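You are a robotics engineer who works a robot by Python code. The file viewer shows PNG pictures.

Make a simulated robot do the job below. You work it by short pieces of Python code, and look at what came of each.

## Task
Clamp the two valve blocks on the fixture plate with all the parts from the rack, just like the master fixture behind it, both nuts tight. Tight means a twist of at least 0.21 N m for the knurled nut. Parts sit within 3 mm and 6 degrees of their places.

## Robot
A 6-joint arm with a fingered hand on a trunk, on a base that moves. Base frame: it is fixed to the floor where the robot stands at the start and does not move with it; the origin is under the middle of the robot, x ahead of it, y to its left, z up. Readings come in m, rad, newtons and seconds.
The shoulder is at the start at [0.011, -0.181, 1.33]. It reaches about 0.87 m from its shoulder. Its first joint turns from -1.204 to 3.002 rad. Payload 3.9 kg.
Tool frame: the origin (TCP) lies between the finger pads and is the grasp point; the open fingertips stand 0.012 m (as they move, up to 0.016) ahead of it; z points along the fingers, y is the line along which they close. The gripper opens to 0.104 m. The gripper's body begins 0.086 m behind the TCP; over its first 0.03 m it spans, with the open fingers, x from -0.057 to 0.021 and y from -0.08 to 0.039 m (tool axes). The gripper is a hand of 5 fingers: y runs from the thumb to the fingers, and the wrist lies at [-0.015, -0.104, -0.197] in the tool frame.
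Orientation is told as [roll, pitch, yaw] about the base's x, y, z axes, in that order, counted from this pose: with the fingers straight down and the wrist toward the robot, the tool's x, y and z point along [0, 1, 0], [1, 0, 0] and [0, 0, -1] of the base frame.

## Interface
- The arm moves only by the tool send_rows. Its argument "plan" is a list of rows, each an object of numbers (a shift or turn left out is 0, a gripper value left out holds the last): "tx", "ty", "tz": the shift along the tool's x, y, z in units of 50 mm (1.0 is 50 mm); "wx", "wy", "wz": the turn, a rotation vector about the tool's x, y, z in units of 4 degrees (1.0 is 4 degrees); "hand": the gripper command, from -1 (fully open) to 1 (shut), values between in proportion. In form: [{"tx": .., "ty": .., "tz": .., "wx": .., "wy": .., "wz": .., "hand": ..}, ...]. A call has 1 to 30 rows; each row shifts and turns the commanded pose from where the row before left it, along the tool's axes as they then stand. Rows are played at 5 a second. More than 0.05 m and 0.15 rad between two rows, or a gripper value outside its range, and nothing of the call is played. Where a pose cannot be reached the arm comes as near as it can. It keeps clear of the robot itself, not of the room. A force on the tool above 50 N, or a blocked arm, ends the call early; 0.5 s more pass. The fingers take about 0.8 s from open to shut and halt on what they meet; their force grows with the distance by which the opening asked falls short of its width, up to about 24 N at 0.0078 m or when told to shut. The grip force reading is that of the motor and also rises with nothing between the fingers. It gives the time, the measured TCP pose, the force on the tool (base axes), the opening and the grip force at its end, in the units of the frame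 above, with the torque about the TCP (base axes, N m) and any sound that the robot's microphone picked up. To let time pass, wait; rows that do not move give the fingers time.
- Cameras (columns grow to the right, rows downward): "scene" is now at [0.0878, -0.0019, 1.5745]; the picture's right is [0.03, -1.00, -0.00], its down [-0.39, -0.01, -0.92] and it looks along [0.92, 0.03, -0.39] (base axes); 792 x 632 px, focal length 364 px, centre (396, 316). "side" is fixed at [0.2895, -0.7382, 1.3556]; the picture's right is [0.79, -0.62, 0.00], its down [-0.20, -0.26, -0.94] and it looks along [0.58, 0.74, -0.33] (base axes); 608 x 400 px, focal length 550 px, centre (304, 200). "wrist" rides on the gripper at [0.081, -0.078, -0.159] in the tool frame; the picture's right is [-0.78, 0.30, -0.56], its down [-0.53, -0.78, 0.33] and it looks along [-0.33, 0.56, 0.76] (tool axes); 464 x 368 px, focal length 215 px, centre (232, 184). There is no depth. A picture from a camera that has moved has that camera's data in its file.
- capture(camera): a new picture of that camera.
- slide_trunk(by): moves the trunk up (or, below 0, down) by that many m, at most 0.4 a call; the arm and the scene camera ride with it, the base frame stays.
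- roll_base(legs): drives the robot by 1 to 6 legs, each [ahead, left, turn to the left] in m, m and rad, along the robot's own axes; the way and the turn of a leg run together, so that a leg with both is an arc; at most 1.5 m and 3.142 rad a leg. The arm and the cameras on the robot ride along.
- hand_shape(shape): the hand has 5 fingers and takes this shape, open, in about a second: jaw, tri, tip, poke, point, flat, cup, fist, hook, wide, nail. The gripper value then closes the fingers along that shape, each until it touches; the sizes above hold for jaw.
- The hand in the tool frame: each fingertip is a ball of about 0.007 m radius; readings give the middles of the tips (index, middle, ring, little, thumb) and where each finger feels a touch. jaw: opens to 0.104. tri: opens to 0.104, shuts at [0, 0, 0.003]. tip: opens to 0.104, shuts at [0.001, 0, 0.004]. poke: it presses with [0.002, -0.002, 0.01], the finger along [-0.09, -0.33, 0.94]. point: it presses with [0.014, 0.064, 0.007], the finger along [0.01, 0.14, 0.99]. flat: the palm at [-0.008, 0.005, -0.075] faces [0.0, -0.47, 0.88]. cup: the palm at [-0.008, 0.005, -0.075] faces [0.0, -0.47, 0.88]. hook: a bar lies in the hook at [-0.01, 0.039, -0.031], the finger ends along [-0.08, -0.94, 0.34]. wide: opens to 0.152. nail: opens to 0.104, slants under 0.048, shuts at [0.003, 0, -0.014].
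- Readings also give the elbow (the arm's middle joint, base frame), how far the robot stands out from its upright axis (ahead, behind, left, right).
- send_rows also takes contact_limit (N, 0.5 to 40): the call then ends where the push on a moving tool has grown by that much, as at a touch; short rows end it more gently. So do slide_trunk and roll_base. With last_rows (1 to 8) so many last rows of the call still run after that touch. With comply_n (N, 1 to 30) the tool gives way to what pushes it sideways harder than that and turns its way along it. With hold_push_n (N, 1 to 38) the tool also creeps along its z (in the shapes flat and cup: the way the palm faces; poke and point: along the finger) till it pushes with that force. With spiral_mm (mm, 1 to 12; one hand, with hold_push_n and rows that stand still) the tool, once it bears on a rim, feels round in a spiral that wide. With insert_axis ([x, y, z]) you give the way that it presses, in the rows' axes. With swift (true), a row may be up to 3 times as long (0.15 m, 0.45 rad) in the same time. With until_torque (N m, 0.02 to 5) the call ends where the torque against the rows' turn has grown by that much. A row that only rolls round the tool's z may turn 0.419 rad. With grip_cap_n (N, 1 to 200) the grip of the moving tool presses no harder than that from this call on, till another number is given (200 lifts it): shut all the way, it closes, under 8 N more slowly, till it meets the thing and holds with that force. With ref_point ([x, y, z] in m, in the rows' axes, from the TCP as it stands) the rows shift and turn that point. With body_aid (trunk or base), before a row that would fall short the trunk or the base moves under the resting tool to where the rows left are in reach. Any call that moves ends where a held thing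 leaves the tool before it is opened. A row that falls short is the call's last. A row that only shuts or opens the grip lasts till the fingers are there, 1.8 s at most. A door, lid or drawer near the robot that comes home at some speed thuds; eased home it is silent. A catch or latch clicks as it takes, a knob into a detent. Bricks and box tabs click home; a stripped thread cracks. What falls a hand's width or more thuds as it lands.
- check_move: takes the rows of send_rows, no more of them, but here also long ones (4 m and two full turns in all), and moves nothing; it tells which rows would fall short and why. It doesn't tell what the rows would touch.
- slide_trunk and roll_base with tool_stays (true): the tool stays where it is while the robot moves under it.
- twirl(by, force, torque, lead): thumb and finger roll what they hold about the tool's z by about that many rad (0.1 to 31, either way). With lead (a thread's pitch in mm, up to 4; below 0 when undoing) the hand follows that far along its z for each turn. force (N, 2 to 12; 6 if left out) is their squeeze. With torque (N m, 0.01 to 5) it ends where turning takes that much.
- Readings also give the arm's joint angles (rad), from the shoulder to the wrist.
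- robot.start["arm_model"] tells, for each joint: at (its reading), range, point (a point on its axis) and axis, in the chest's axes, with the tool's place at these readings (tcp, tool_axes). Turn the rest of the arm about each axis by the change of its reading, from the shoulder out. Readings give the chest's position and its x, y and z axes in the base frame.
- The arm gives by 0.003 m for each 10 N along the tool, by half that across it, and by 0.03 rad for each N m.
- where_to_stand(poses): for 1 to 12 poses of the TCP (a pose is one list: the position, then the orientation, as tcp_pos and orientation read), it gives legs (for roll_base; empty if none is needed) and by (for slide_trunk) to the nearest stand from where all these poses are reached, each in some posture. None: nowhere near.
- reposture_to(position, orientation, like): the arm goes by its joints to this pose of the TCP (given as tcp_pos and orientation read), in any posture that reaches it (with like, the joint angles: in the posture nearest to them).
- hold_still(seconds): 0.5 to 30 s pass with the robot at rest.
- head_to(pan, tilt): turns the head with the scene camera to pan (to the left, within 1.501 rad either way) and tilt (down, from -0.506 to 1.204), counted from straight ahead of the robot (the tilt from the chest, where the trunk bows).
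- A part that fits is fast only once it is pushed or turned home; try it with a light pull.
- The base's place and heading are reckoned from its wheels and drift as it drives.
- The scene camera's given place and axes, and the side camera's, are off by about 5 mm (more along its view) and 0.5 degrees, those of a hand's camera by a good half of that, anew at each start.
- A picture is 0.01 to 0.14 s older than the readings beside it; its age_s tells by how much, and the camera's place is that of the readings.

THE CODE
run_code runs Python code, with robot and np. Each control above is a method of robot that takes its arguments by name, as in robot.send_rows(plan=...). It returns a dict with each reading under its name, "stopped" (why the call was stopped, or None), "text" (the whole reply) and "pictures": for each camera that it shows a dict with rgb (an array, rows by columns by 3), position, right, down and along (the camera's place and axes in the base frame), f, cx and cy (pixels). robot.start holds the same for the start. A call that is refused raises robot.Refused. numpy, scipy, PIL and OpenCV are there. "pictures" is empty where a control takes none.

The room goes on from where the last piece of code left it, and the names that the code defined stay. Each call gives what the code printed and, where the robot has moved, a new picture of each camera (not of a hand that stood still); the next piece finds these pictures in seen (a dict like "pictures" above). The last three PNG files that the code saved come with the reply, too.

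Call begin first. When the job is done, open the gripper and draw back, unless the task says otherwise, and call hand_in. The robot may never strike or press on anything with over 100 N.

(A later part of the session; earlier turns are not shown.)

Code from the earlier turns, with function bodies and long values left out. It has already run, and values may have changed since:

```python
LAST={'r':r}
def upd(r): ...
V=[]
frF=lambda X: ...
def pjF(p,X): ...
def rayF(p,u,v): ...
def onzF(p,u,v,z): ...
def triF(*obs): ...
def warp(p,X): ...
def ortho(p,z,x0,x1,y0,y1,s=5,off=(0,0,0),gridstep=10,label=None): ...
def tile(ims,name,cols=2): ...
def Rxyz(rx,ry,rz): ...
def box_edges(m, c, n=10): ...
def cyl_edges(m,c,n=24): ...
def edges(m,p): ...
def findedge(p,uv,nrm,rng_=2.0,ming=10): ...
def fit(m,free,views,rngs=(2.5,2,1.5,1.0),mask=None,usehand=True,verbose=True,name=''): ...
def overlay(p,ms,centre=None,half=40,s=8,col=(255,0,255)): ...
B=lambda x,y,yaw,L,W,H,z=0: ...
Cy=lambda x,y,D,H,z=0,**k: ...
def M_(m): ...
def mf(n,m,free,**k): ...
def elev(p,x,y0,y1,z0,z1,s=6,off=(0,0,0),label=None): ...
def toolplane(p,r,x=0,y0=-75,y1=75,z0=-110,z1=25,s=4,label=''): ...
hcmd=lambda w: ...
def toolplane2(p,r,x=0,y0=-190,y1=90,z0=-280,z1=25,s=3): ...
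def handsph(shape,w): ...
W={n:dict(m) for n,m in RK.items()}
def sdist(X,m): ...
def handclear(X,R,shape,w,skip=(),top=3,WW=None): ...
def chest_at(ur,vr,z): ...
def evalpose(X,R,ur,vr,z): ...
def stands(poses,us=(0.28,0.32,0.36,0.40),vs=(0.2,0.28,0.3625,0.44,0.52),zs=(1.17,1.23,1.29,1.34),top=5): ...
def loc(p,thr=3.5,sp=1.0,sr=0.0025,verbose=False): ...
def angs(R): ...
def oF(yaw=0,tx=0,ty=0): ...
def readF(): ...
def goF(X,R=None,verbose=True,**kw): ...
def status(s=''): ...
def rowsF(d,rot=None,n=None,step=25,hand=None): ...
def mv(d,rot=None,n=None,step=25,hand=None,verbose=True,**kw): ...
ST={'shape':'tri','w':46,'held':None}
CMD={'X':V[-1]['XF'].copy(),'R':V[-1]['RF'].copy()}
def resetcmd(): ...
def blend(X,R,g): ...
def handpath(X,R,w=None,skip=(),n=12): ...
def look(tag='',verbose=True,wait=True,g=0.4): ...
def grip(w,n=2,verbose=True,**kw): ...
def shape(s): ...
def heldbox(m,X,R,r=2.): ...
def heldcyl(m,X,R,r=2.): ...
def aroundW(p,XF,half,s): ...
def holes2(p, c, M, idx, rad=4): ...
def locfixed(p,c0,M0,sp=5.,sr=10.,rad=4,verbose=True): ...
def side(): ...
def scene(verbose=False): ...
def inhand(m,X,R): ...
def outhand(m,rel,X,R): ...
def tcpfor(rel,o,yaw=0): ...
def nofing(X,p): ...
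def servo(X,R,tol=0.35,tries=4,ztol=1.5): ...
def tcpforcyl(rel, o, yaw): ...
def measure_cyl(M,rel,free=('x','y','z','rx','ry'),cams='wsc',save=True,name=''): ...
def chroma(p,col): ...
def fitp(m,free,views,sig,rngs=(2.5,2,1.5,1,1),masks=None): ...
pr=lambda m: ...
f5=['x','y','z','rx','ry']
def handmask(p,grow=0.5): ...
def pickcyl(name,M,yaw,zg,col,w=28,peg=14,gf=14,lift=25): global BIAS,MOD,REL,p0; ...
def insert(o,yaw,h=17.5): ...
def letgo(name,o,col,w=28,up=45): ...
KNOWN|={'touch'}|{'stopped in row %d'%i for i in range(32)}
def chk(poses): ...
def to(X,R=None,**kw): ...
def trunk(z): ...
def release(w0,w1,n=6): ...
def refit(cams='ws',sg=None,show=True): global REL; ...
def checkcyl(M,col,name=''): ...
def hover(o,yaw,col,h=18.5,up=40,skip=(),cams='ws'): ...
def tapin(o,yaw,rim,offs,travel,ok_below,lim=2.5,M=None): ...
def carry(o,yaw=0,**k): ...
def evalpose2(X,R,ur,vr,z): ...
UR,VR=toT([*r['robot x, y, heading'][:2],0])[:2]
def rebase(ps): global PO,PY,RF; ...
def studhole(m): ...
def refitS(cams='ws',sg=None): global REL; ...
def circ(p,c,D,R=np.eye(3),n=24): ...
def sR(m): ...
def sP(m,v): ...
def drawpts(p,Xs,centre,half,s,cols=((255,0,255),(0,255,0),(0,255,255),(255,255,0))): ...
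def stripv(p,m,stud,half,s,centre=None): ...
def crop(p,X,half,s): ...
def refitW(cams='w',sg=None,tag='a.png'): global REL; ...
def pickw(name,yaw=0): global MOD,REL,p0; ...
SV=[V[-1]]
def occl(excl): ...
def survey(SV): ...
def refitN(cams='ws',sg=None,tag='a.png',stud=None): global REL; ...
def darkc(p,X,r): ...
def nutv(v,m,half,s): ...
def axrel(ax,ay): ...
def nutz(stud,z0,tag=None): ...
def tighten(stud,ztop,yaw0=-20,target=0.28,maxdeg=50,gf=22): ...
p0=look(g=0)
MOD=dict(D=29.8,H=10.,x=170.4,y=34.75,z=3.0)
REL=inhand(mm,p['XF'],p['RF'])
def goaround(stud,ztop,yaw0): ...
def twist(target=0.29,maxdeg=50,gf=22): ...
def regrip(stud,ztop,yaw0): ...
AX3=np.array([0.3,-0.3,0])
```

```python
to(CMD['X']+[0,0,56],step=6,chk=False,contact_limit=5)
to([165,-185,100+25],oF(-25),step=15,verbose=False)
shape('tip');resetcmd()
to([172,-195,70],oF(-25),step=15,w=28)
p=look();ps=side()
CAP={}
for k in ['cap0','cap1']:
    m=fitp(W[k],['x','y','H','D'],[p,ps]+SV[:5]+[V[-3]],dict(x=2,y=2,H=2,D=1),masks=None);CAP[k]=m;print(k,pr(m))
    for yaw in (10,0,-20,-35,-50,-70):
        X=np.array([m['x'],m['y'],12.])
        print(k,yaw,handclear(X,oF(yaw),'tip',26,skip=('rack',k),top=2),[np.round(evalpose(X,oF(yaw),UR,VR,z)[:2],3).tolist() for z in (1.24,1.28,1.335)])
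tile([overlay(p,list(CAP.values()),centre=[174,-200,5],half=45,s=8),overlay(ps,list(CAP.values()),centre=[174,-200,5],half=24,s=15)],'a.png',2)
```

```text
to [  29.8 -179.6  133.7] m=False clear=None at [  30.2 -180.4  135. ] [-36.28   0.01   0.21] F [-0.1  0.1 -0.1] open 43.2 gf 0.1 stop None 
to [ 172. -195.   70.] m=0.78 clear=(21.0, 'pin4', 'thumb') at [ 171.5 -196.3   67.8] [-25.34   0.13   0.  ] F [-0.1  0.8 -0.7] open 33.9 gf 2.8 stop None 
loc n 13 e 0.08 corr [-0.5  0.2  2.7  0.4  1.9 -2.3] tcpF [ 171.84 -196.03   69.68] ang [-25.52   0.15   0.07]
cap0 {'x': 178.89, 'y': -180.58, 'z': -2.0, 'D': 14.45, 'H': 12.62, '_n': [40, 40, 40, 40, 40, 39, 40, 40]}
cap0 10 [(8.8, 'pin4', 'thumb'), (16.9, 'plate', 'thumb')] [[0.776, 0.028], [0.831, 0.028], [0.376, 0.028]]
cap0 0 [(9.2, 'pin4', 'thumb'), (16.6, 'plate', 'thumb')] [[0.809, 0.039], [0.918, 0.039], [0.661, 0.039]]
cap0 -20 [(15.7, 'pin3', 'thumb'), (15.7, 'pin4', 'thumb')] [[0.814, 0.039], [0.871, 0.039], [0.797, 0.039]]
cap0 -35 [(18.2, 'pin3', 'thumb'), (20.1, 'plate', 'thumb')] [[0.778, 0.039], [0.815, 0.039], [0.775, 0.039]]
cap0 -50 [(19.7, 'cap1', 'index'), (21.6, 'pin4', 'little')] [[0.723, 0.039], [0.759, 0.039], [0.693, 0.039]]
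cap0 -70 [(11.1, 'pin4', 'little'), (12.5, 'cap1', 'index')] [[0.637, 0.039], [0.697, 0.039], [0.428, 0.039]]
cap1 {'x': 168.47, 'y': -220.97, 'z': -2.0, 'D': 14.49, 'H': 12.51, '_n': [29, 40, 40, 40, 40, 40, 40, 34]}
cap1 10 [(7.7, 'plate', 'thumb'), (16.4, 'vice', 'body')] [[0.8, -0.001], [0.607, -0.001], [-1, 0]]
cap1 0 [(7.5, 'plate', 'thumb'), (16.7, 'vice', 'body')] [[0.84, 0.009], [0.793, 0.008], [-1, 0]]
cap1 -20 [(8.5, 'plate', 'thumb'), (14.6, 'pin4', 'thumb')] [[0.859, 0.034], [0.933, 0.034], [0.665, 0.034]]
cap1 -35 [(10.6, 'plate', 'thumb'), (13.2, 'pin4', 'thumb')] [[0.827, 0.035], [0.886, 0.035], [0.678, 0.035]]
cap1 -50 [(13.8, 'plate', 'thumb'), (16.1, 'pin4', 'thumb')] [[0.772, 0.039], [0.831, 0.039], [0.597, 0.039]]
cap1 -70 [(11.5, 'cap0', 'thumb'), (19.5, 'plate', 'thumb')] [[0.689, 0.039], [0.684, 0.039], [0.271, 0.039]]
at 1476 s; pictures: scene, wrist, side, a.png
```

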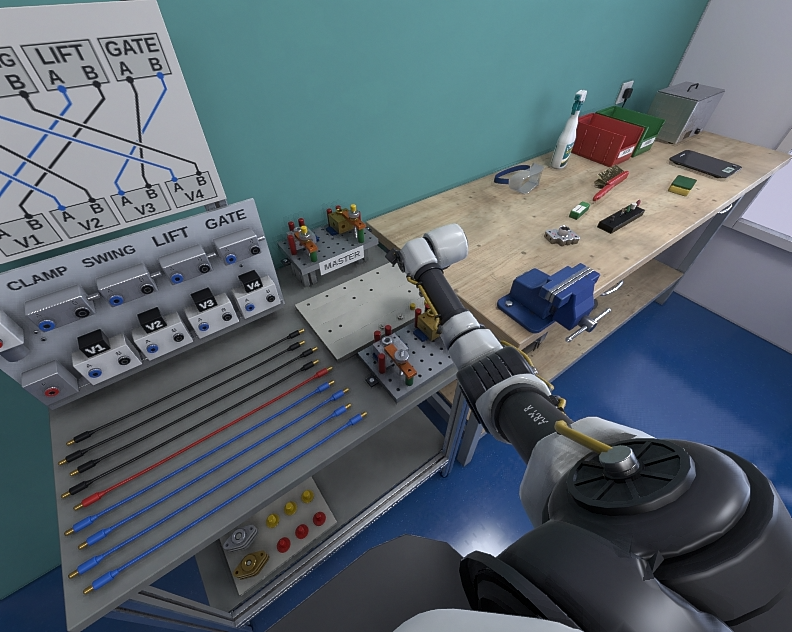

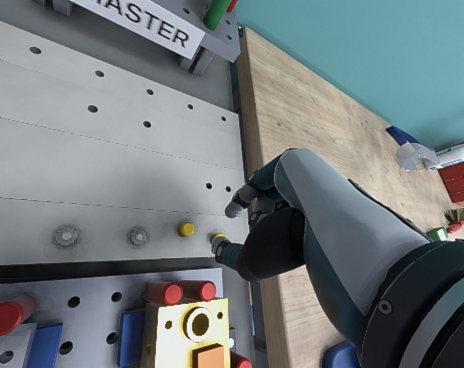

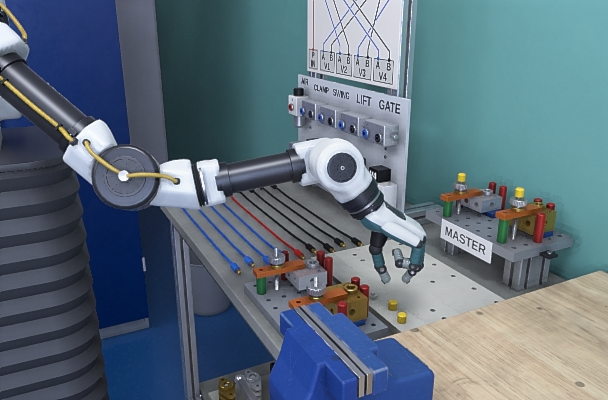

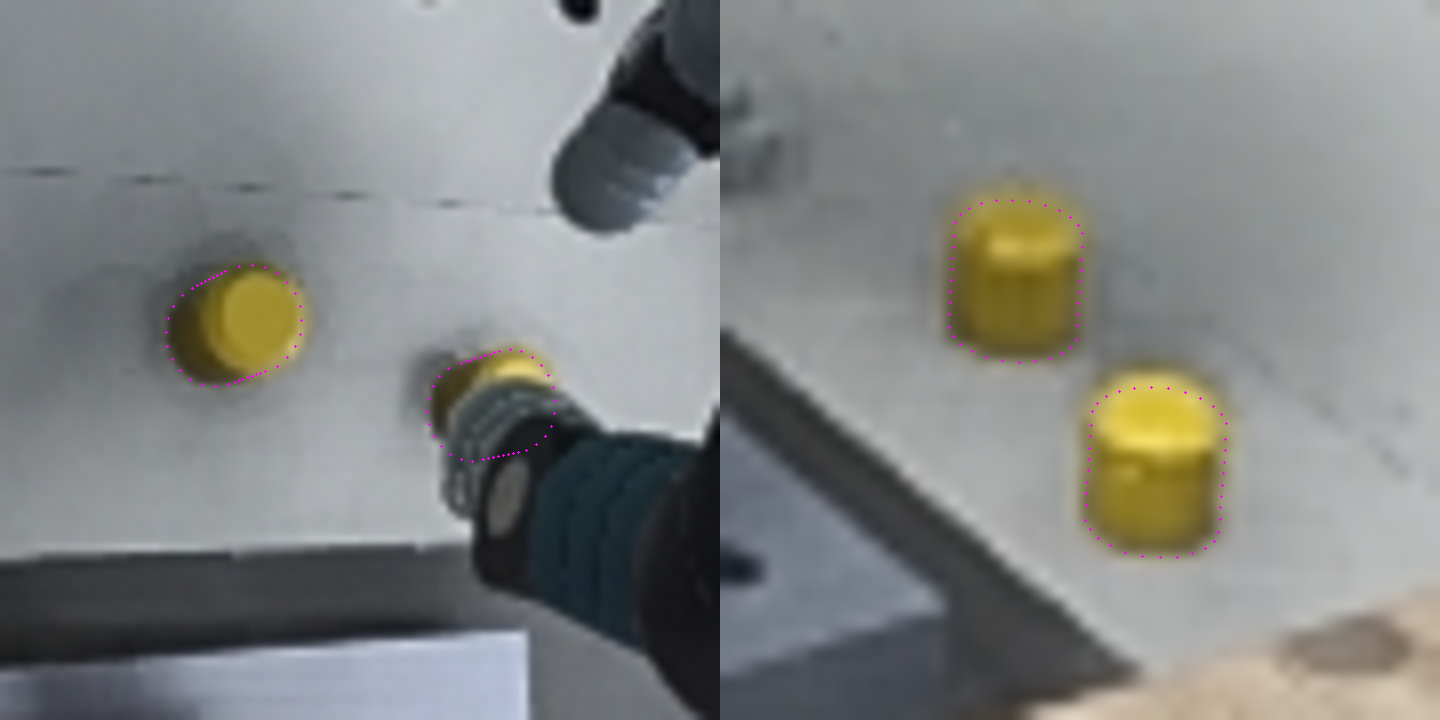

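```python
def refitC(cams='ws',sg=None,tag='a.png',stud=None):
    global REL
    p=look(g=0.4,verbose=False);vs=[p]+([side()] if 's' in cams else [])
    m0=outhand(MOD,REL,p['XF'],p['RF'])
    m=fitp(m0,f5,vs,sg or dict(x=1.5,y=1.5,z=1.0,rx=3,ry=3),rngs=(2.5,2,1.5,1,1),masks=handmask(p))
    print(' pred',pr(m0),'\n fit ',pr(m),'gf',LAST['r']['grasp_force'],'n',p['n'])
    if len(vs)==1: vs=vs+[side()]
    tile([overlay(v,[m]+([stud] if stud else []),half=(24 if v is p else 18),s=(15 if v is p else 20)) for v in vs],tag,len(vs))
    REL=inhand(m,p['XF'],p['RF']);return m
def pickcap(k,yaw):
    global MOD,REL,p0
    c=CAP[k];R=oF(yaw);X=np.array([c['x'],c['y'],11.8])-R@np.array([0.5,-0.5,0])
    to(X+[0,0,28],R,w=26,step=12,verbose=False);servo(X+[0,0,28],R,tol=0.7,tries=2)
    to(X+[0,0,3],R,step=6,skip=('rack',k),verbose=False);p=servo(X+[0,0,3],R,tol=0.4)
    r=to(X,R,chk=False,step=1.5,contact_limit=3);print(r.get('touch'))
    p=look(g=0)
    mm=fitp(dict(c),['x','y'],[p],dict(x=2,y=2),masks=handmask(p));print('on rack',pr(mm))
    r=grip(0,n=6,grip_cap_n=9);print(r.get('touch'))
    p0=look(g=0)
    MOD=dict(c);MOD.pop('_n',None);REL=inhand(MOD,p0['XF'],p0['RF']);print(REL[0])
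    m=refitC(tag='b.png');print(REL[0])
    assert r['opening']>0.006
    r=to(CMD['X']+[0,0,16],chk=False,step=1.5,contact_limit=6);print(r.get('touch'))
    m=refitC();print(REL[0]);del W[k];p=V[-1]
    ST['held']=heldcyl(Cy(m['x'],m['y'],15,14,m['z']),p['XF'],p['RF'])
pickcap('cap0',-30)
```

```text
servo 0 err [-0.28  0.46  0.87] n 10 cmd-X [-0.06 -0.04 -0.1 ]
servo 3 err [-0.39 -0.1  -0.16] n 9 cmd-X [-0.06 -0.04 -0.16]
to [ 179.1 -181.3   11.8] m=False clear=None at [ 179.4 -181.    10.8] [-29.87  -0.13   0.01] F [0.1 0.2 0.3] open 26.5 gf 0.1 stop None 
None
loc n 9 e 0.03 corr [ 0.3  0.6  1.4  1.8  2.6 -3.6] tcpF [ 179.19 -181.81   12.57] ang [-30.02  -0.05   0.15]
on rack {'x': 179.29, 'y': -180.48, 'z': -2.0, 'D': 14.45, 'H': 12.62, '_n': [36]}
grip at [ 179.3 -180.9   10.7] [-29.87  -0.13   0.01] F [ 0.  -0.1  0.4] open 11.3 gf 9.5 stop None 
   tips [[0.8, 11.1, 3.2], [-8.5, -2.9, -58.4], [0.3, -12.0, 1.7]]
[[0.0004, 0.0063, 0.0027], None, None, None, [0.0012, -0.0077, 0.0027]]
loc n 9 e 0.03 corr [ 0.3  0.6  1.5  1.9  2.8 -3.6] tcpF [ 179.12 -181.81   12.48] ang [-30.03  -0.04   0.18]
[ 0.9815 -0.7748 14.4789]
 pred {'x': 178.88, 'y': -180.63, 'z': -2.03, 'rx': 0.0, 'ry': -0.01, 'D': 14.45, 'H': 12.62} 
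 fit  {'x': 179.45, 'y': -180.09, 'z': -1.42, 'rx': 0.02, 'ry': 0.23, 'D': 14.45, 'H': 12.62, '_n': [22, 23]} gf 9.2 n 9
[ 1.7289 -0.554  13.8626]
to [ 179.1 -181.5   28. ] m=False clear=None at [ 179.9 -180.5   27. ] [-29.87  -0.13   0.01] F [0.1 0.2 0.2] open 11.4 gf 9.3 stop None 
[[0.0008, 0.0068, 0.0036], None, None, None, [0.0013, -0.0084, 0.0022]]
 pred {'x': 179.4, 'y': -178.69, 'z': 14.82, 'rx': 0.02, 'ry': 0.32, 'D': 14.45, 'H': 12.62} 
 fit  {'x': 179.34, 'y': -178.26, 'z': 15.67, 'rx': 0.32, 'ry': -0.4, 'D': 14.45, 'H': 12.62, '_n': [25, 25]} gf 8.8 n 10
[ 2.0768 -0.8287 13.0134]
at 1491 s; pictures: scene, wrist, side, b.png, a.png
```

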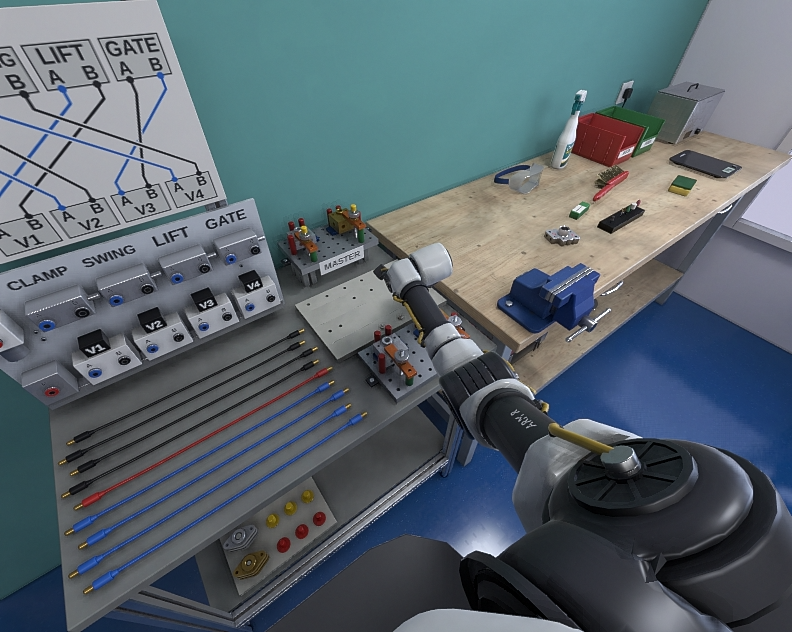

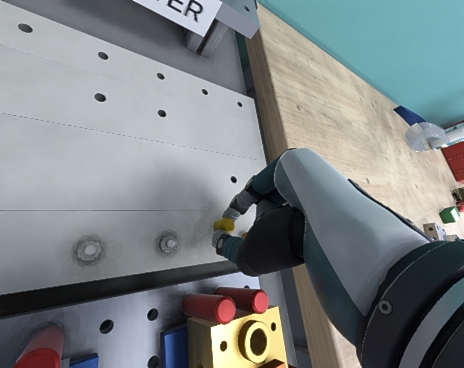

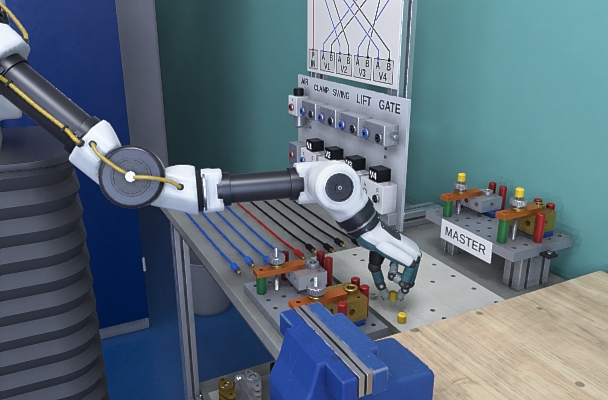

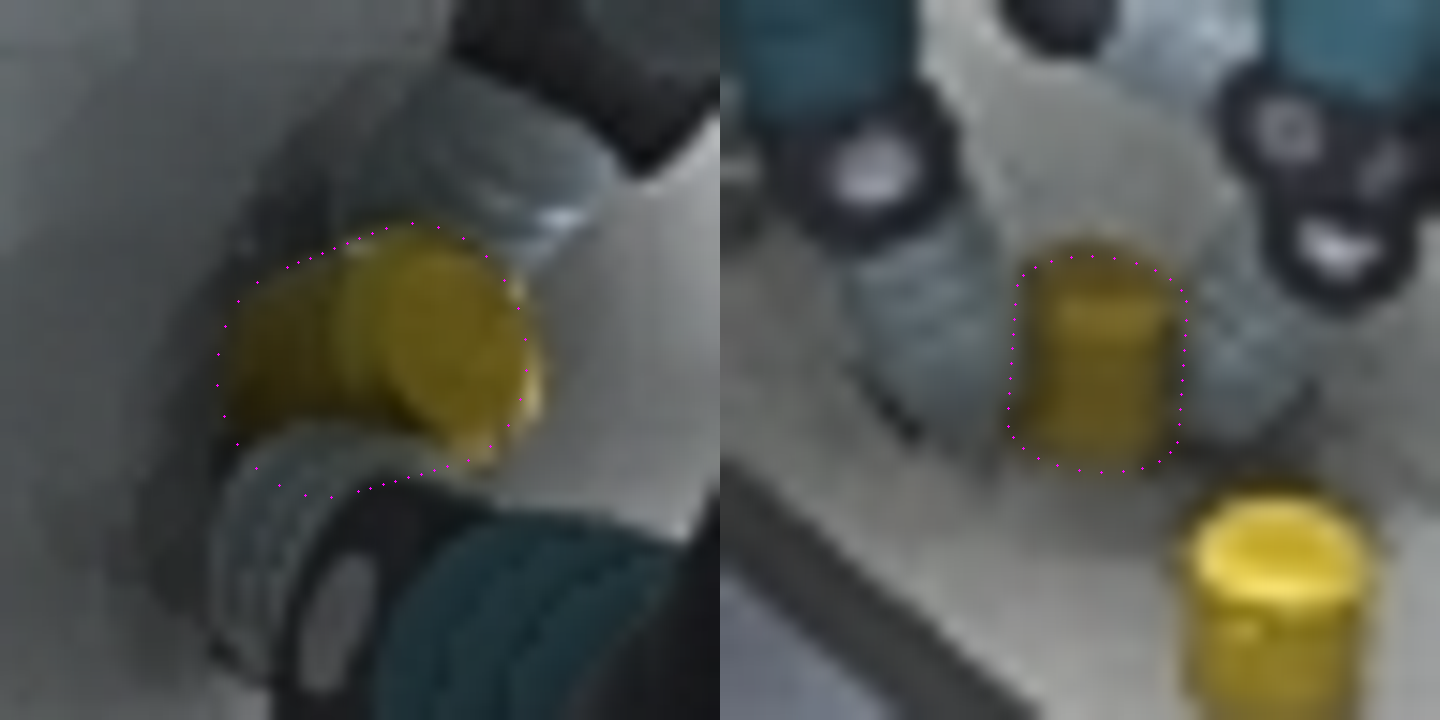

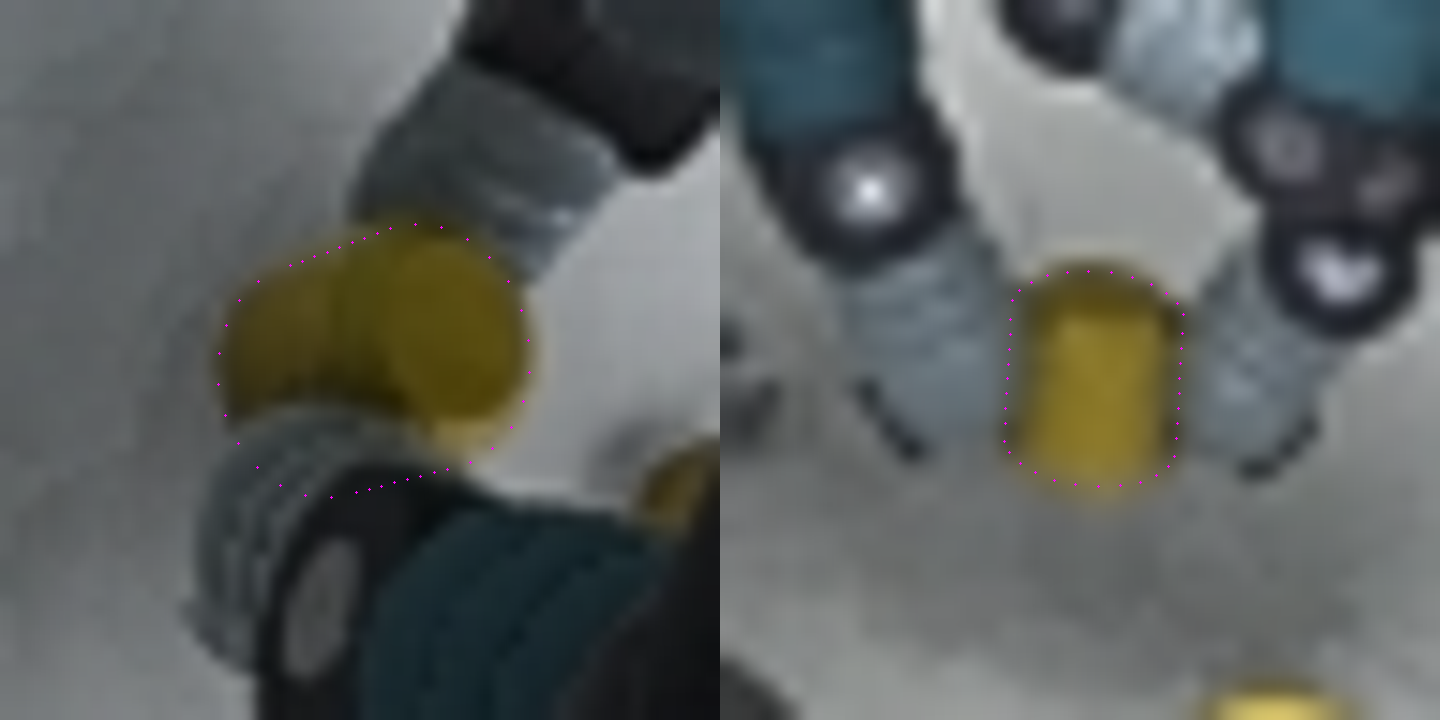

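```python
to(CMD['X']+[0,0,70],step=10,skip=('rack','plate'),verbose=False)
to([150,-165,112],oF(-25),step=15)
p=look();ps=side()
m0=outhand(MOD,REL,p['XF'],p['RF'])
for vs in ([p],[ps],[p,ps]):
    mm=fitp(m0,f5,vs,dict(x=1.5,y=1.5,z=1.0,rx=8,ry=8),rngs=(2.5,2,1.5,1,1),masks=handmask(p));rel=inhand(mm,p['XF'],p['RF']);print(pr(mm),np.round(np.degrees(-rel[1][:2,2]),1),rel[0])
def capv(v,m,half,s):
    X,T,vis=edges(m,v);return drawpts(v,[X[vis],circ(v,sP(m,[0,0,14]),11,sR(m))],sP(m,[0,0,7]),half,s)
tile([capv(p,mm,24,15),capv(ps,mm,18,20),crop(p,sP(mm,[0,0,7]),24,15),crop(ps,sP(mm,[0,0,7]),18,20)],'a.png',2)
```

```text
to [ 150. -165.  112.] m=0.73 clear=(47.4, 'pin4', 'thumb') at [ 150.  -164.9  111.7] [-24.94  -0.02  -0.31] F [ 0.1  0.2 -0.2] open 12.2 gf 8.7 stop None 
loc n 24 e 0.10 corr [-0.7  0.3  0.9 -0.4  2.6 -2. ] tcpF [ 150.37 -165.01  112.47] ang [-25.11   0.11  -0.26]
{'x': 149.94, 'y': -163.25, 'z': 99.78, 'rx': -0.26, 'ry': 1.05, 'D': 14.45, 'H': 12.62, '_n': [25]} [-0.9 -1. ] [ 1.364  -1.1773 12.697 ]
{'x': 150.71, 'y': -162.27, 'z': 100.04, 'rx': 4.83, 'ry': -2.61, 'D': 14.45, 'H': 12.62, '_n': [25]} [5.3 0.1] [ 2.575  -0.8933 12.4393]
{'x': 149.91, 'y': -162.94, 'z': 100.14, 'rx': 1.55, 'ry': 0.84, 'D': 14.45, 'H': 12.62, '_n': [25, 26]} [ 0.8 -1.6] [ 1.6353 -1.3275 12.337 ]
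at 1494 s; pictures: scene, wrist, side, a.png
```

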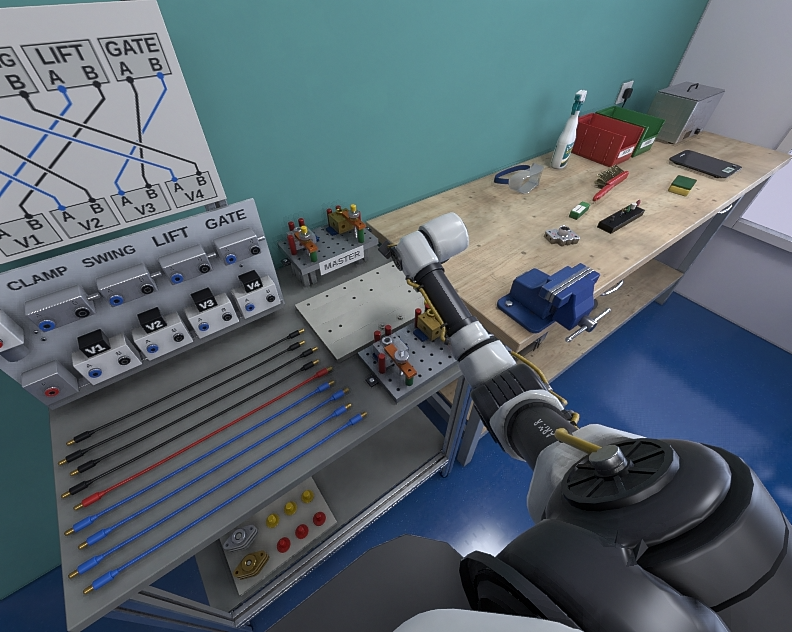

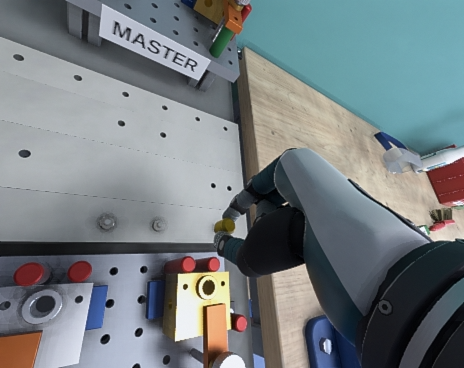

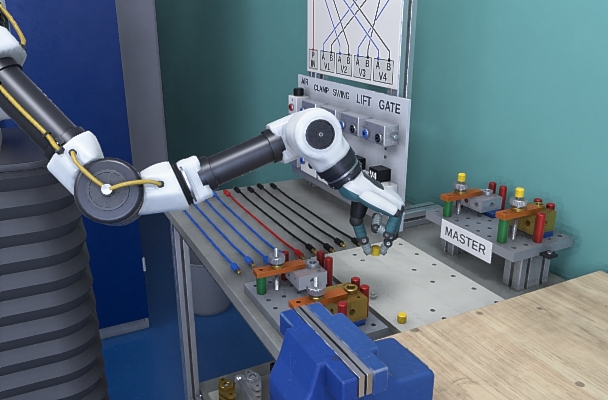

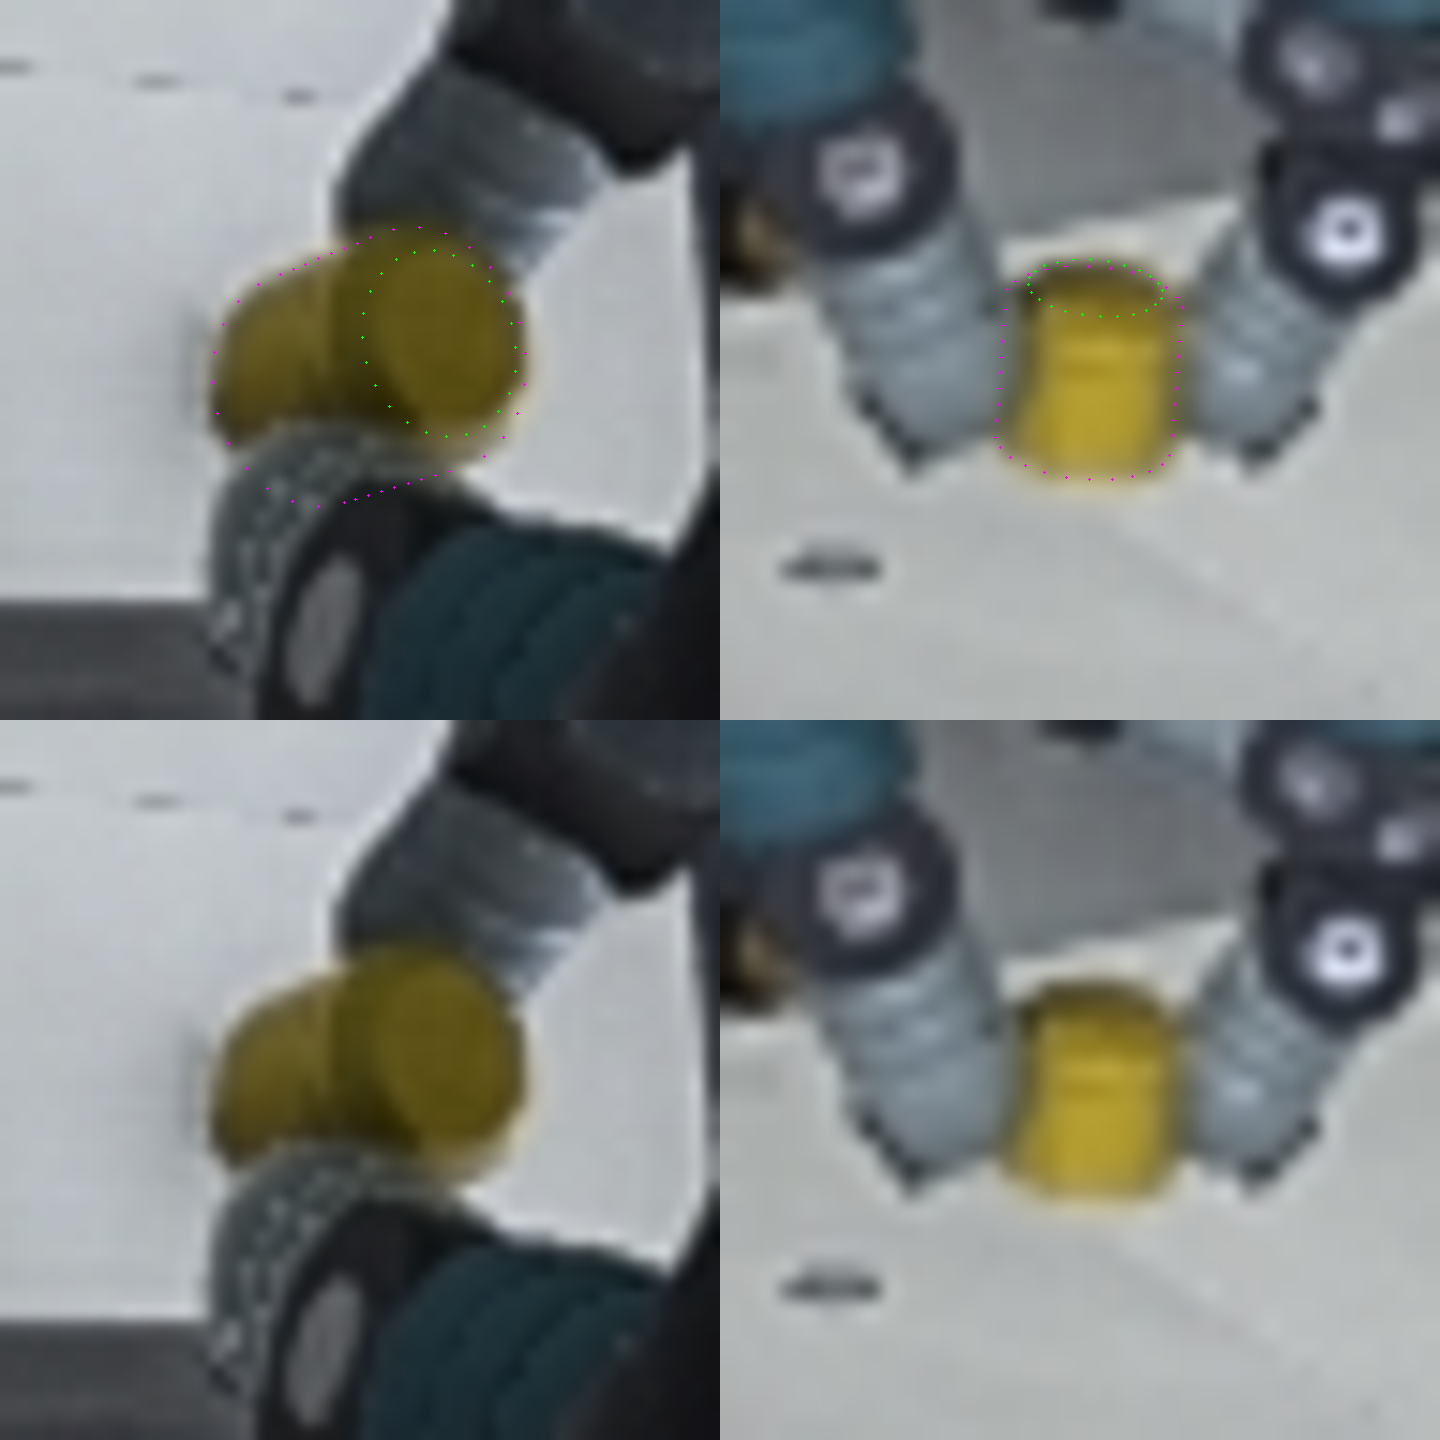

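```python
REL=(np.array([1.55,-1.15,12.6]),axrel(0.6,-0.8))
to([80,-175,128],step=15,verbose=False)
X,R=tcpforcyl(REL,[30,-180,97],-25);print(X,angs(R))
to(X+[0,0,14],R,step=10,skip=('studR',));look(verbose=False)
to(X,R,step=4,skip=('studR',),verbose=False)
p=servo(X,R,tol=0.3)
m=outhand(MOD,REL,p['XF'],p['RF']);ps=side()
tile([overlay(p,[m,W['studR']],half=24,s=15),overlay(ps,[m,W['studR']],half=18,s=20)],'b.png',2)
r=to(CMD['X']+[0,0,-15],chk=False,step=1.0,contact_limit=2)
p=look(g=0);ps=side();m=outhand(MOD,REL,p['XF'],p['RF']);print(pr(m))
tile([capv(p,m,24,15),capv(ps,m,18,20)],'a.png',2)
```

```text
[  30.2834 -181.6966  109.6304] [-25.    -0.88  -0.47]
to [  30.3 -181.7  123.6] m=0.66 clear=(31.7, 'nutR', 'held') at [  30.9 -181.4  123.6] [-25.    -0.55  -0.5 ] F [ 0.1 -0.3 -0.3] open 12.2 gf 8.9 stop None 
servo 3 err [ 0.37  0.39 -0.23] n 20 cmd-X [ 0.11  0.07 -0.26]
to [  30.4 -181.6   94.4] m=False clear=None at [  31.1 -181.6   98.5] [-24.77  -0.68  -0.51] F [ 1.  -1.1  0.2] open 10.5 gf 8.9 stop stopped in row 15: the force on the tool changed by as much as was asked; the commanded pose now lies on the row's line, as far along as the tool got 
loc n 20 e 0.05 corr [-0.7 -0.1  0.9 -0.6 -0.7 -5.1] tcpF [  30.27 -181.04   97.17] ang [-24.92  -0.65  -0.58]
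{'x': 30.0, 'y': -179.29, 'z': 84.55, 'rx': 0.23, 'ry': -0.11, 'D': 14.45, 'H': 12.62}
at 1508 s; pictures: scene, wrist, side, b.png, a.png
```

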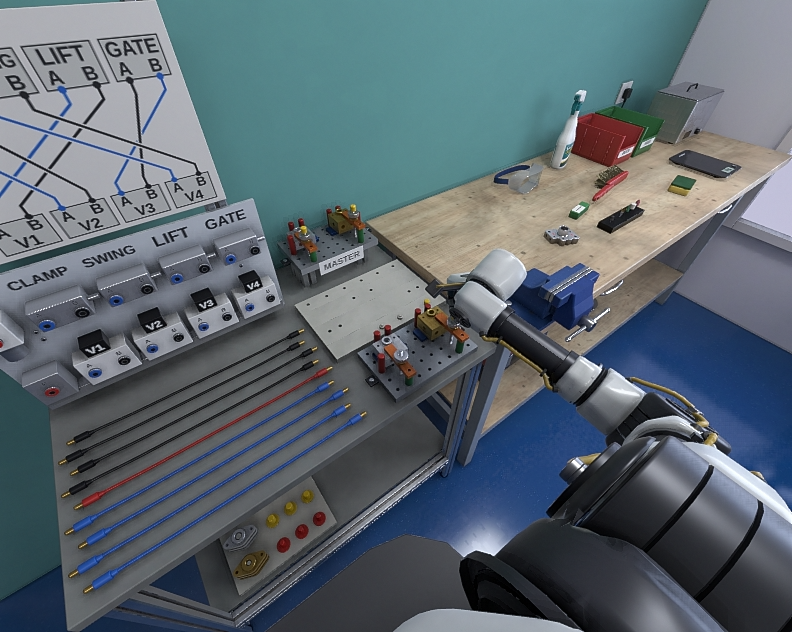

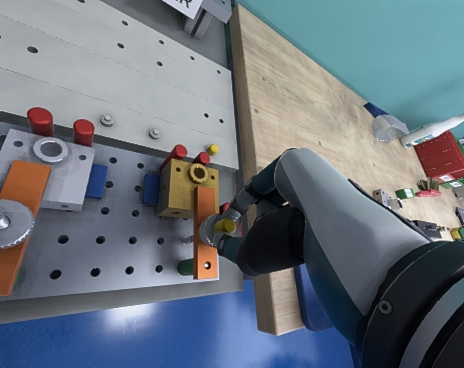

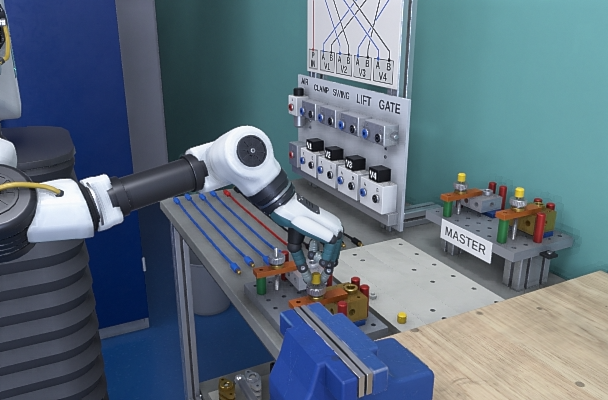

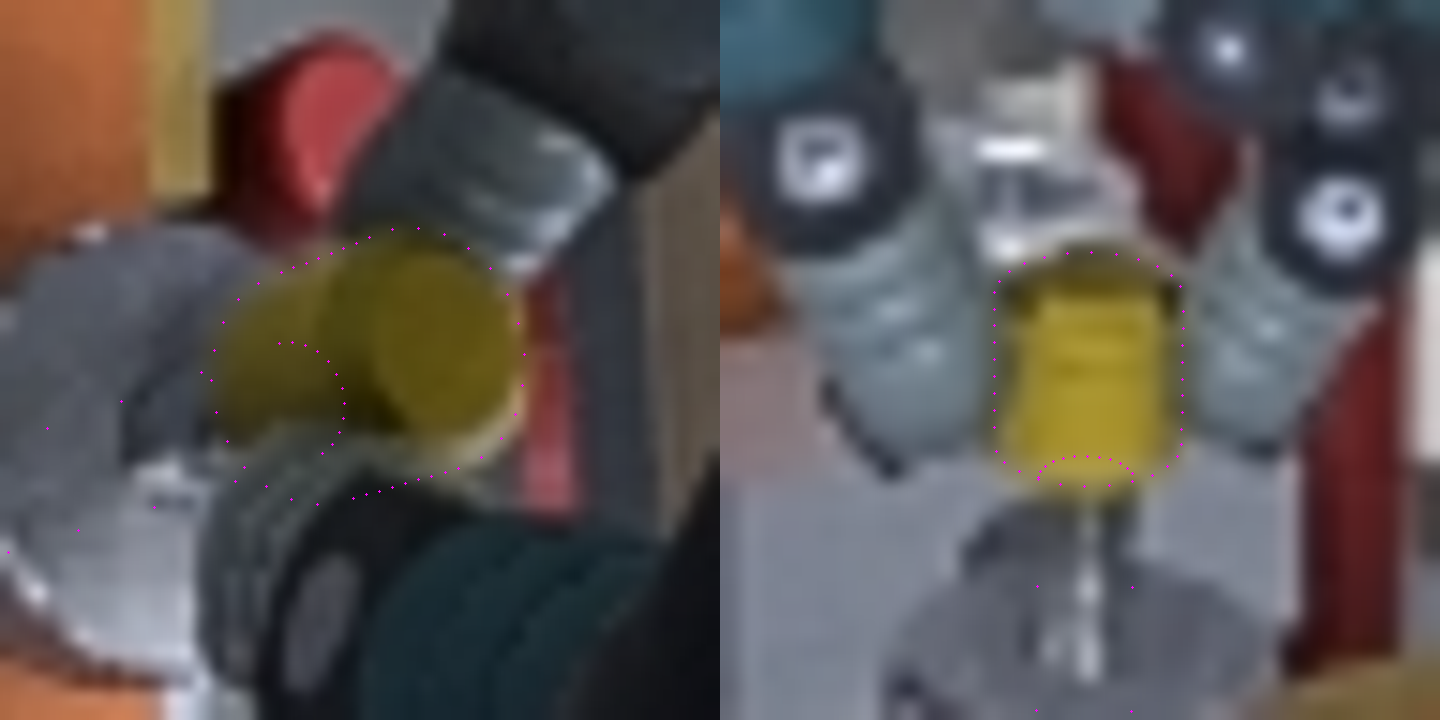

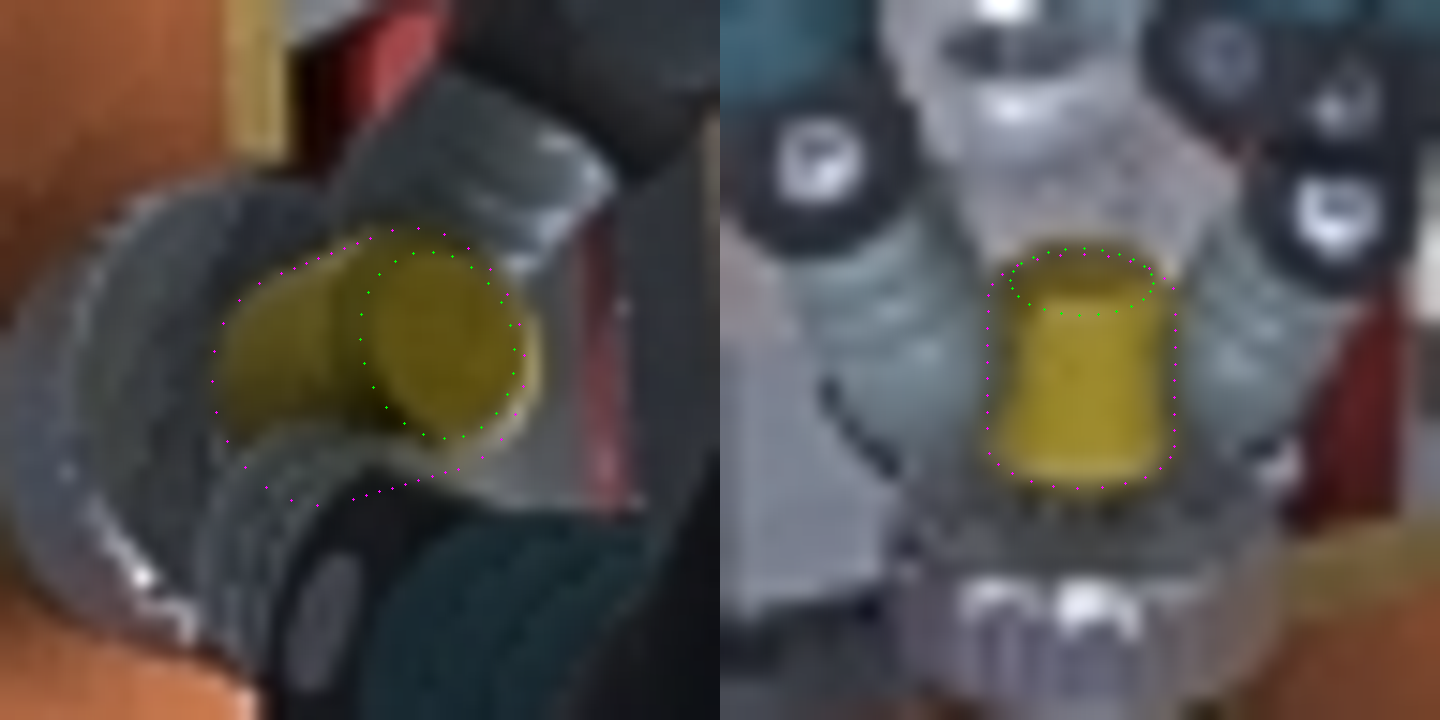

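```python
CMD['X'],CMD['R']=p['XF'].copy(),p['RF'].copy()
for i in range(3):
    r=upd(robot.send_rows(plan=[{'tz':1.0/50},{},{},{}]));p=look(g=0,verbose=False);print(np.round(p['XF'],2),r['mean force'],{k:v for k,v in r.items() if k not in KNOWN})
    if r['mean force'][2]>4: break
upd(robot.send_rows(plan=[{'tz':-1.0*(i+1)/50*0.8},{}]))
release(12,27);resetcmd();look(g=0.7,verbose=False)
to(CMD['X']+[0,0,32],step=5,chk=False,contact_limit=5)
p=look();ps=side()
c=dict(CAP['cap1'],x=30,y=-180,z=85);c.pop('_n')
m=fitp(c,f5,[p,ps],dict(x=1.5,y=1.5,z=2,rx=3,ry=3),masks=handmask(p));print(pr(m))
mM=fitp(dict(c,x=450,z=160),['z'],[ps],dict(z=2));print('master',pr(mM))
W['capR']=Cy(30,-180,15,14.5,84.5)
tile([overlay(p,[m],half=24,s=15),overlay(ps,[m],half=24,s=15),overlay(ps,[mM],half=24,s=15),crop(ps,[30,-180,75],24,15)],'a.png',2)
```

```text
[  30.39 -181.19   97.14] [-0.22, 0.15, 0.77] {}
[  30.27 -180.99   96.8 ] [-0.1, -0.57, 2.32] {}
[  29.96 -181.3    96.37] [0.58, 0.17, 4.09] {}
release at [  29.8 -180.9   96.4] [-24.83  -0.57  -0.56] F [ 0.3 -0.2  0.5] open 27.8 gf 0.0 stop None {'heard': 'snap'}
to [  29.6 -181.3  128.3] m=False clear=None at [  31.6 -182.   128. ] [-24.83  -0.57  -0.56] F [ 0.8  0.1 -0.2] open 28.2 gf 0.0 stop None 
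loc n 20 e 0.04 corr [-1.2  0.1  1.4  1.4  0.2 -3.4] tcpF [  30.28 -180.94  129.34] ang [-24.93  -0.65  -0.56]
{'x': 29.24, 'y': -180.0, 'z': 85.2, 'rx': 1.47, 'ry': 0.18, 'D': 14.49, 'H': 12.51, '_n': [39, 40]}
master {'x': 450.0, 'y': -180.0, 'z': 160.25, 'D': 14.49, 'H': 12.51, '_n': [40]}
at 1518 s; pictures: scene, wrist, side, a.png
```

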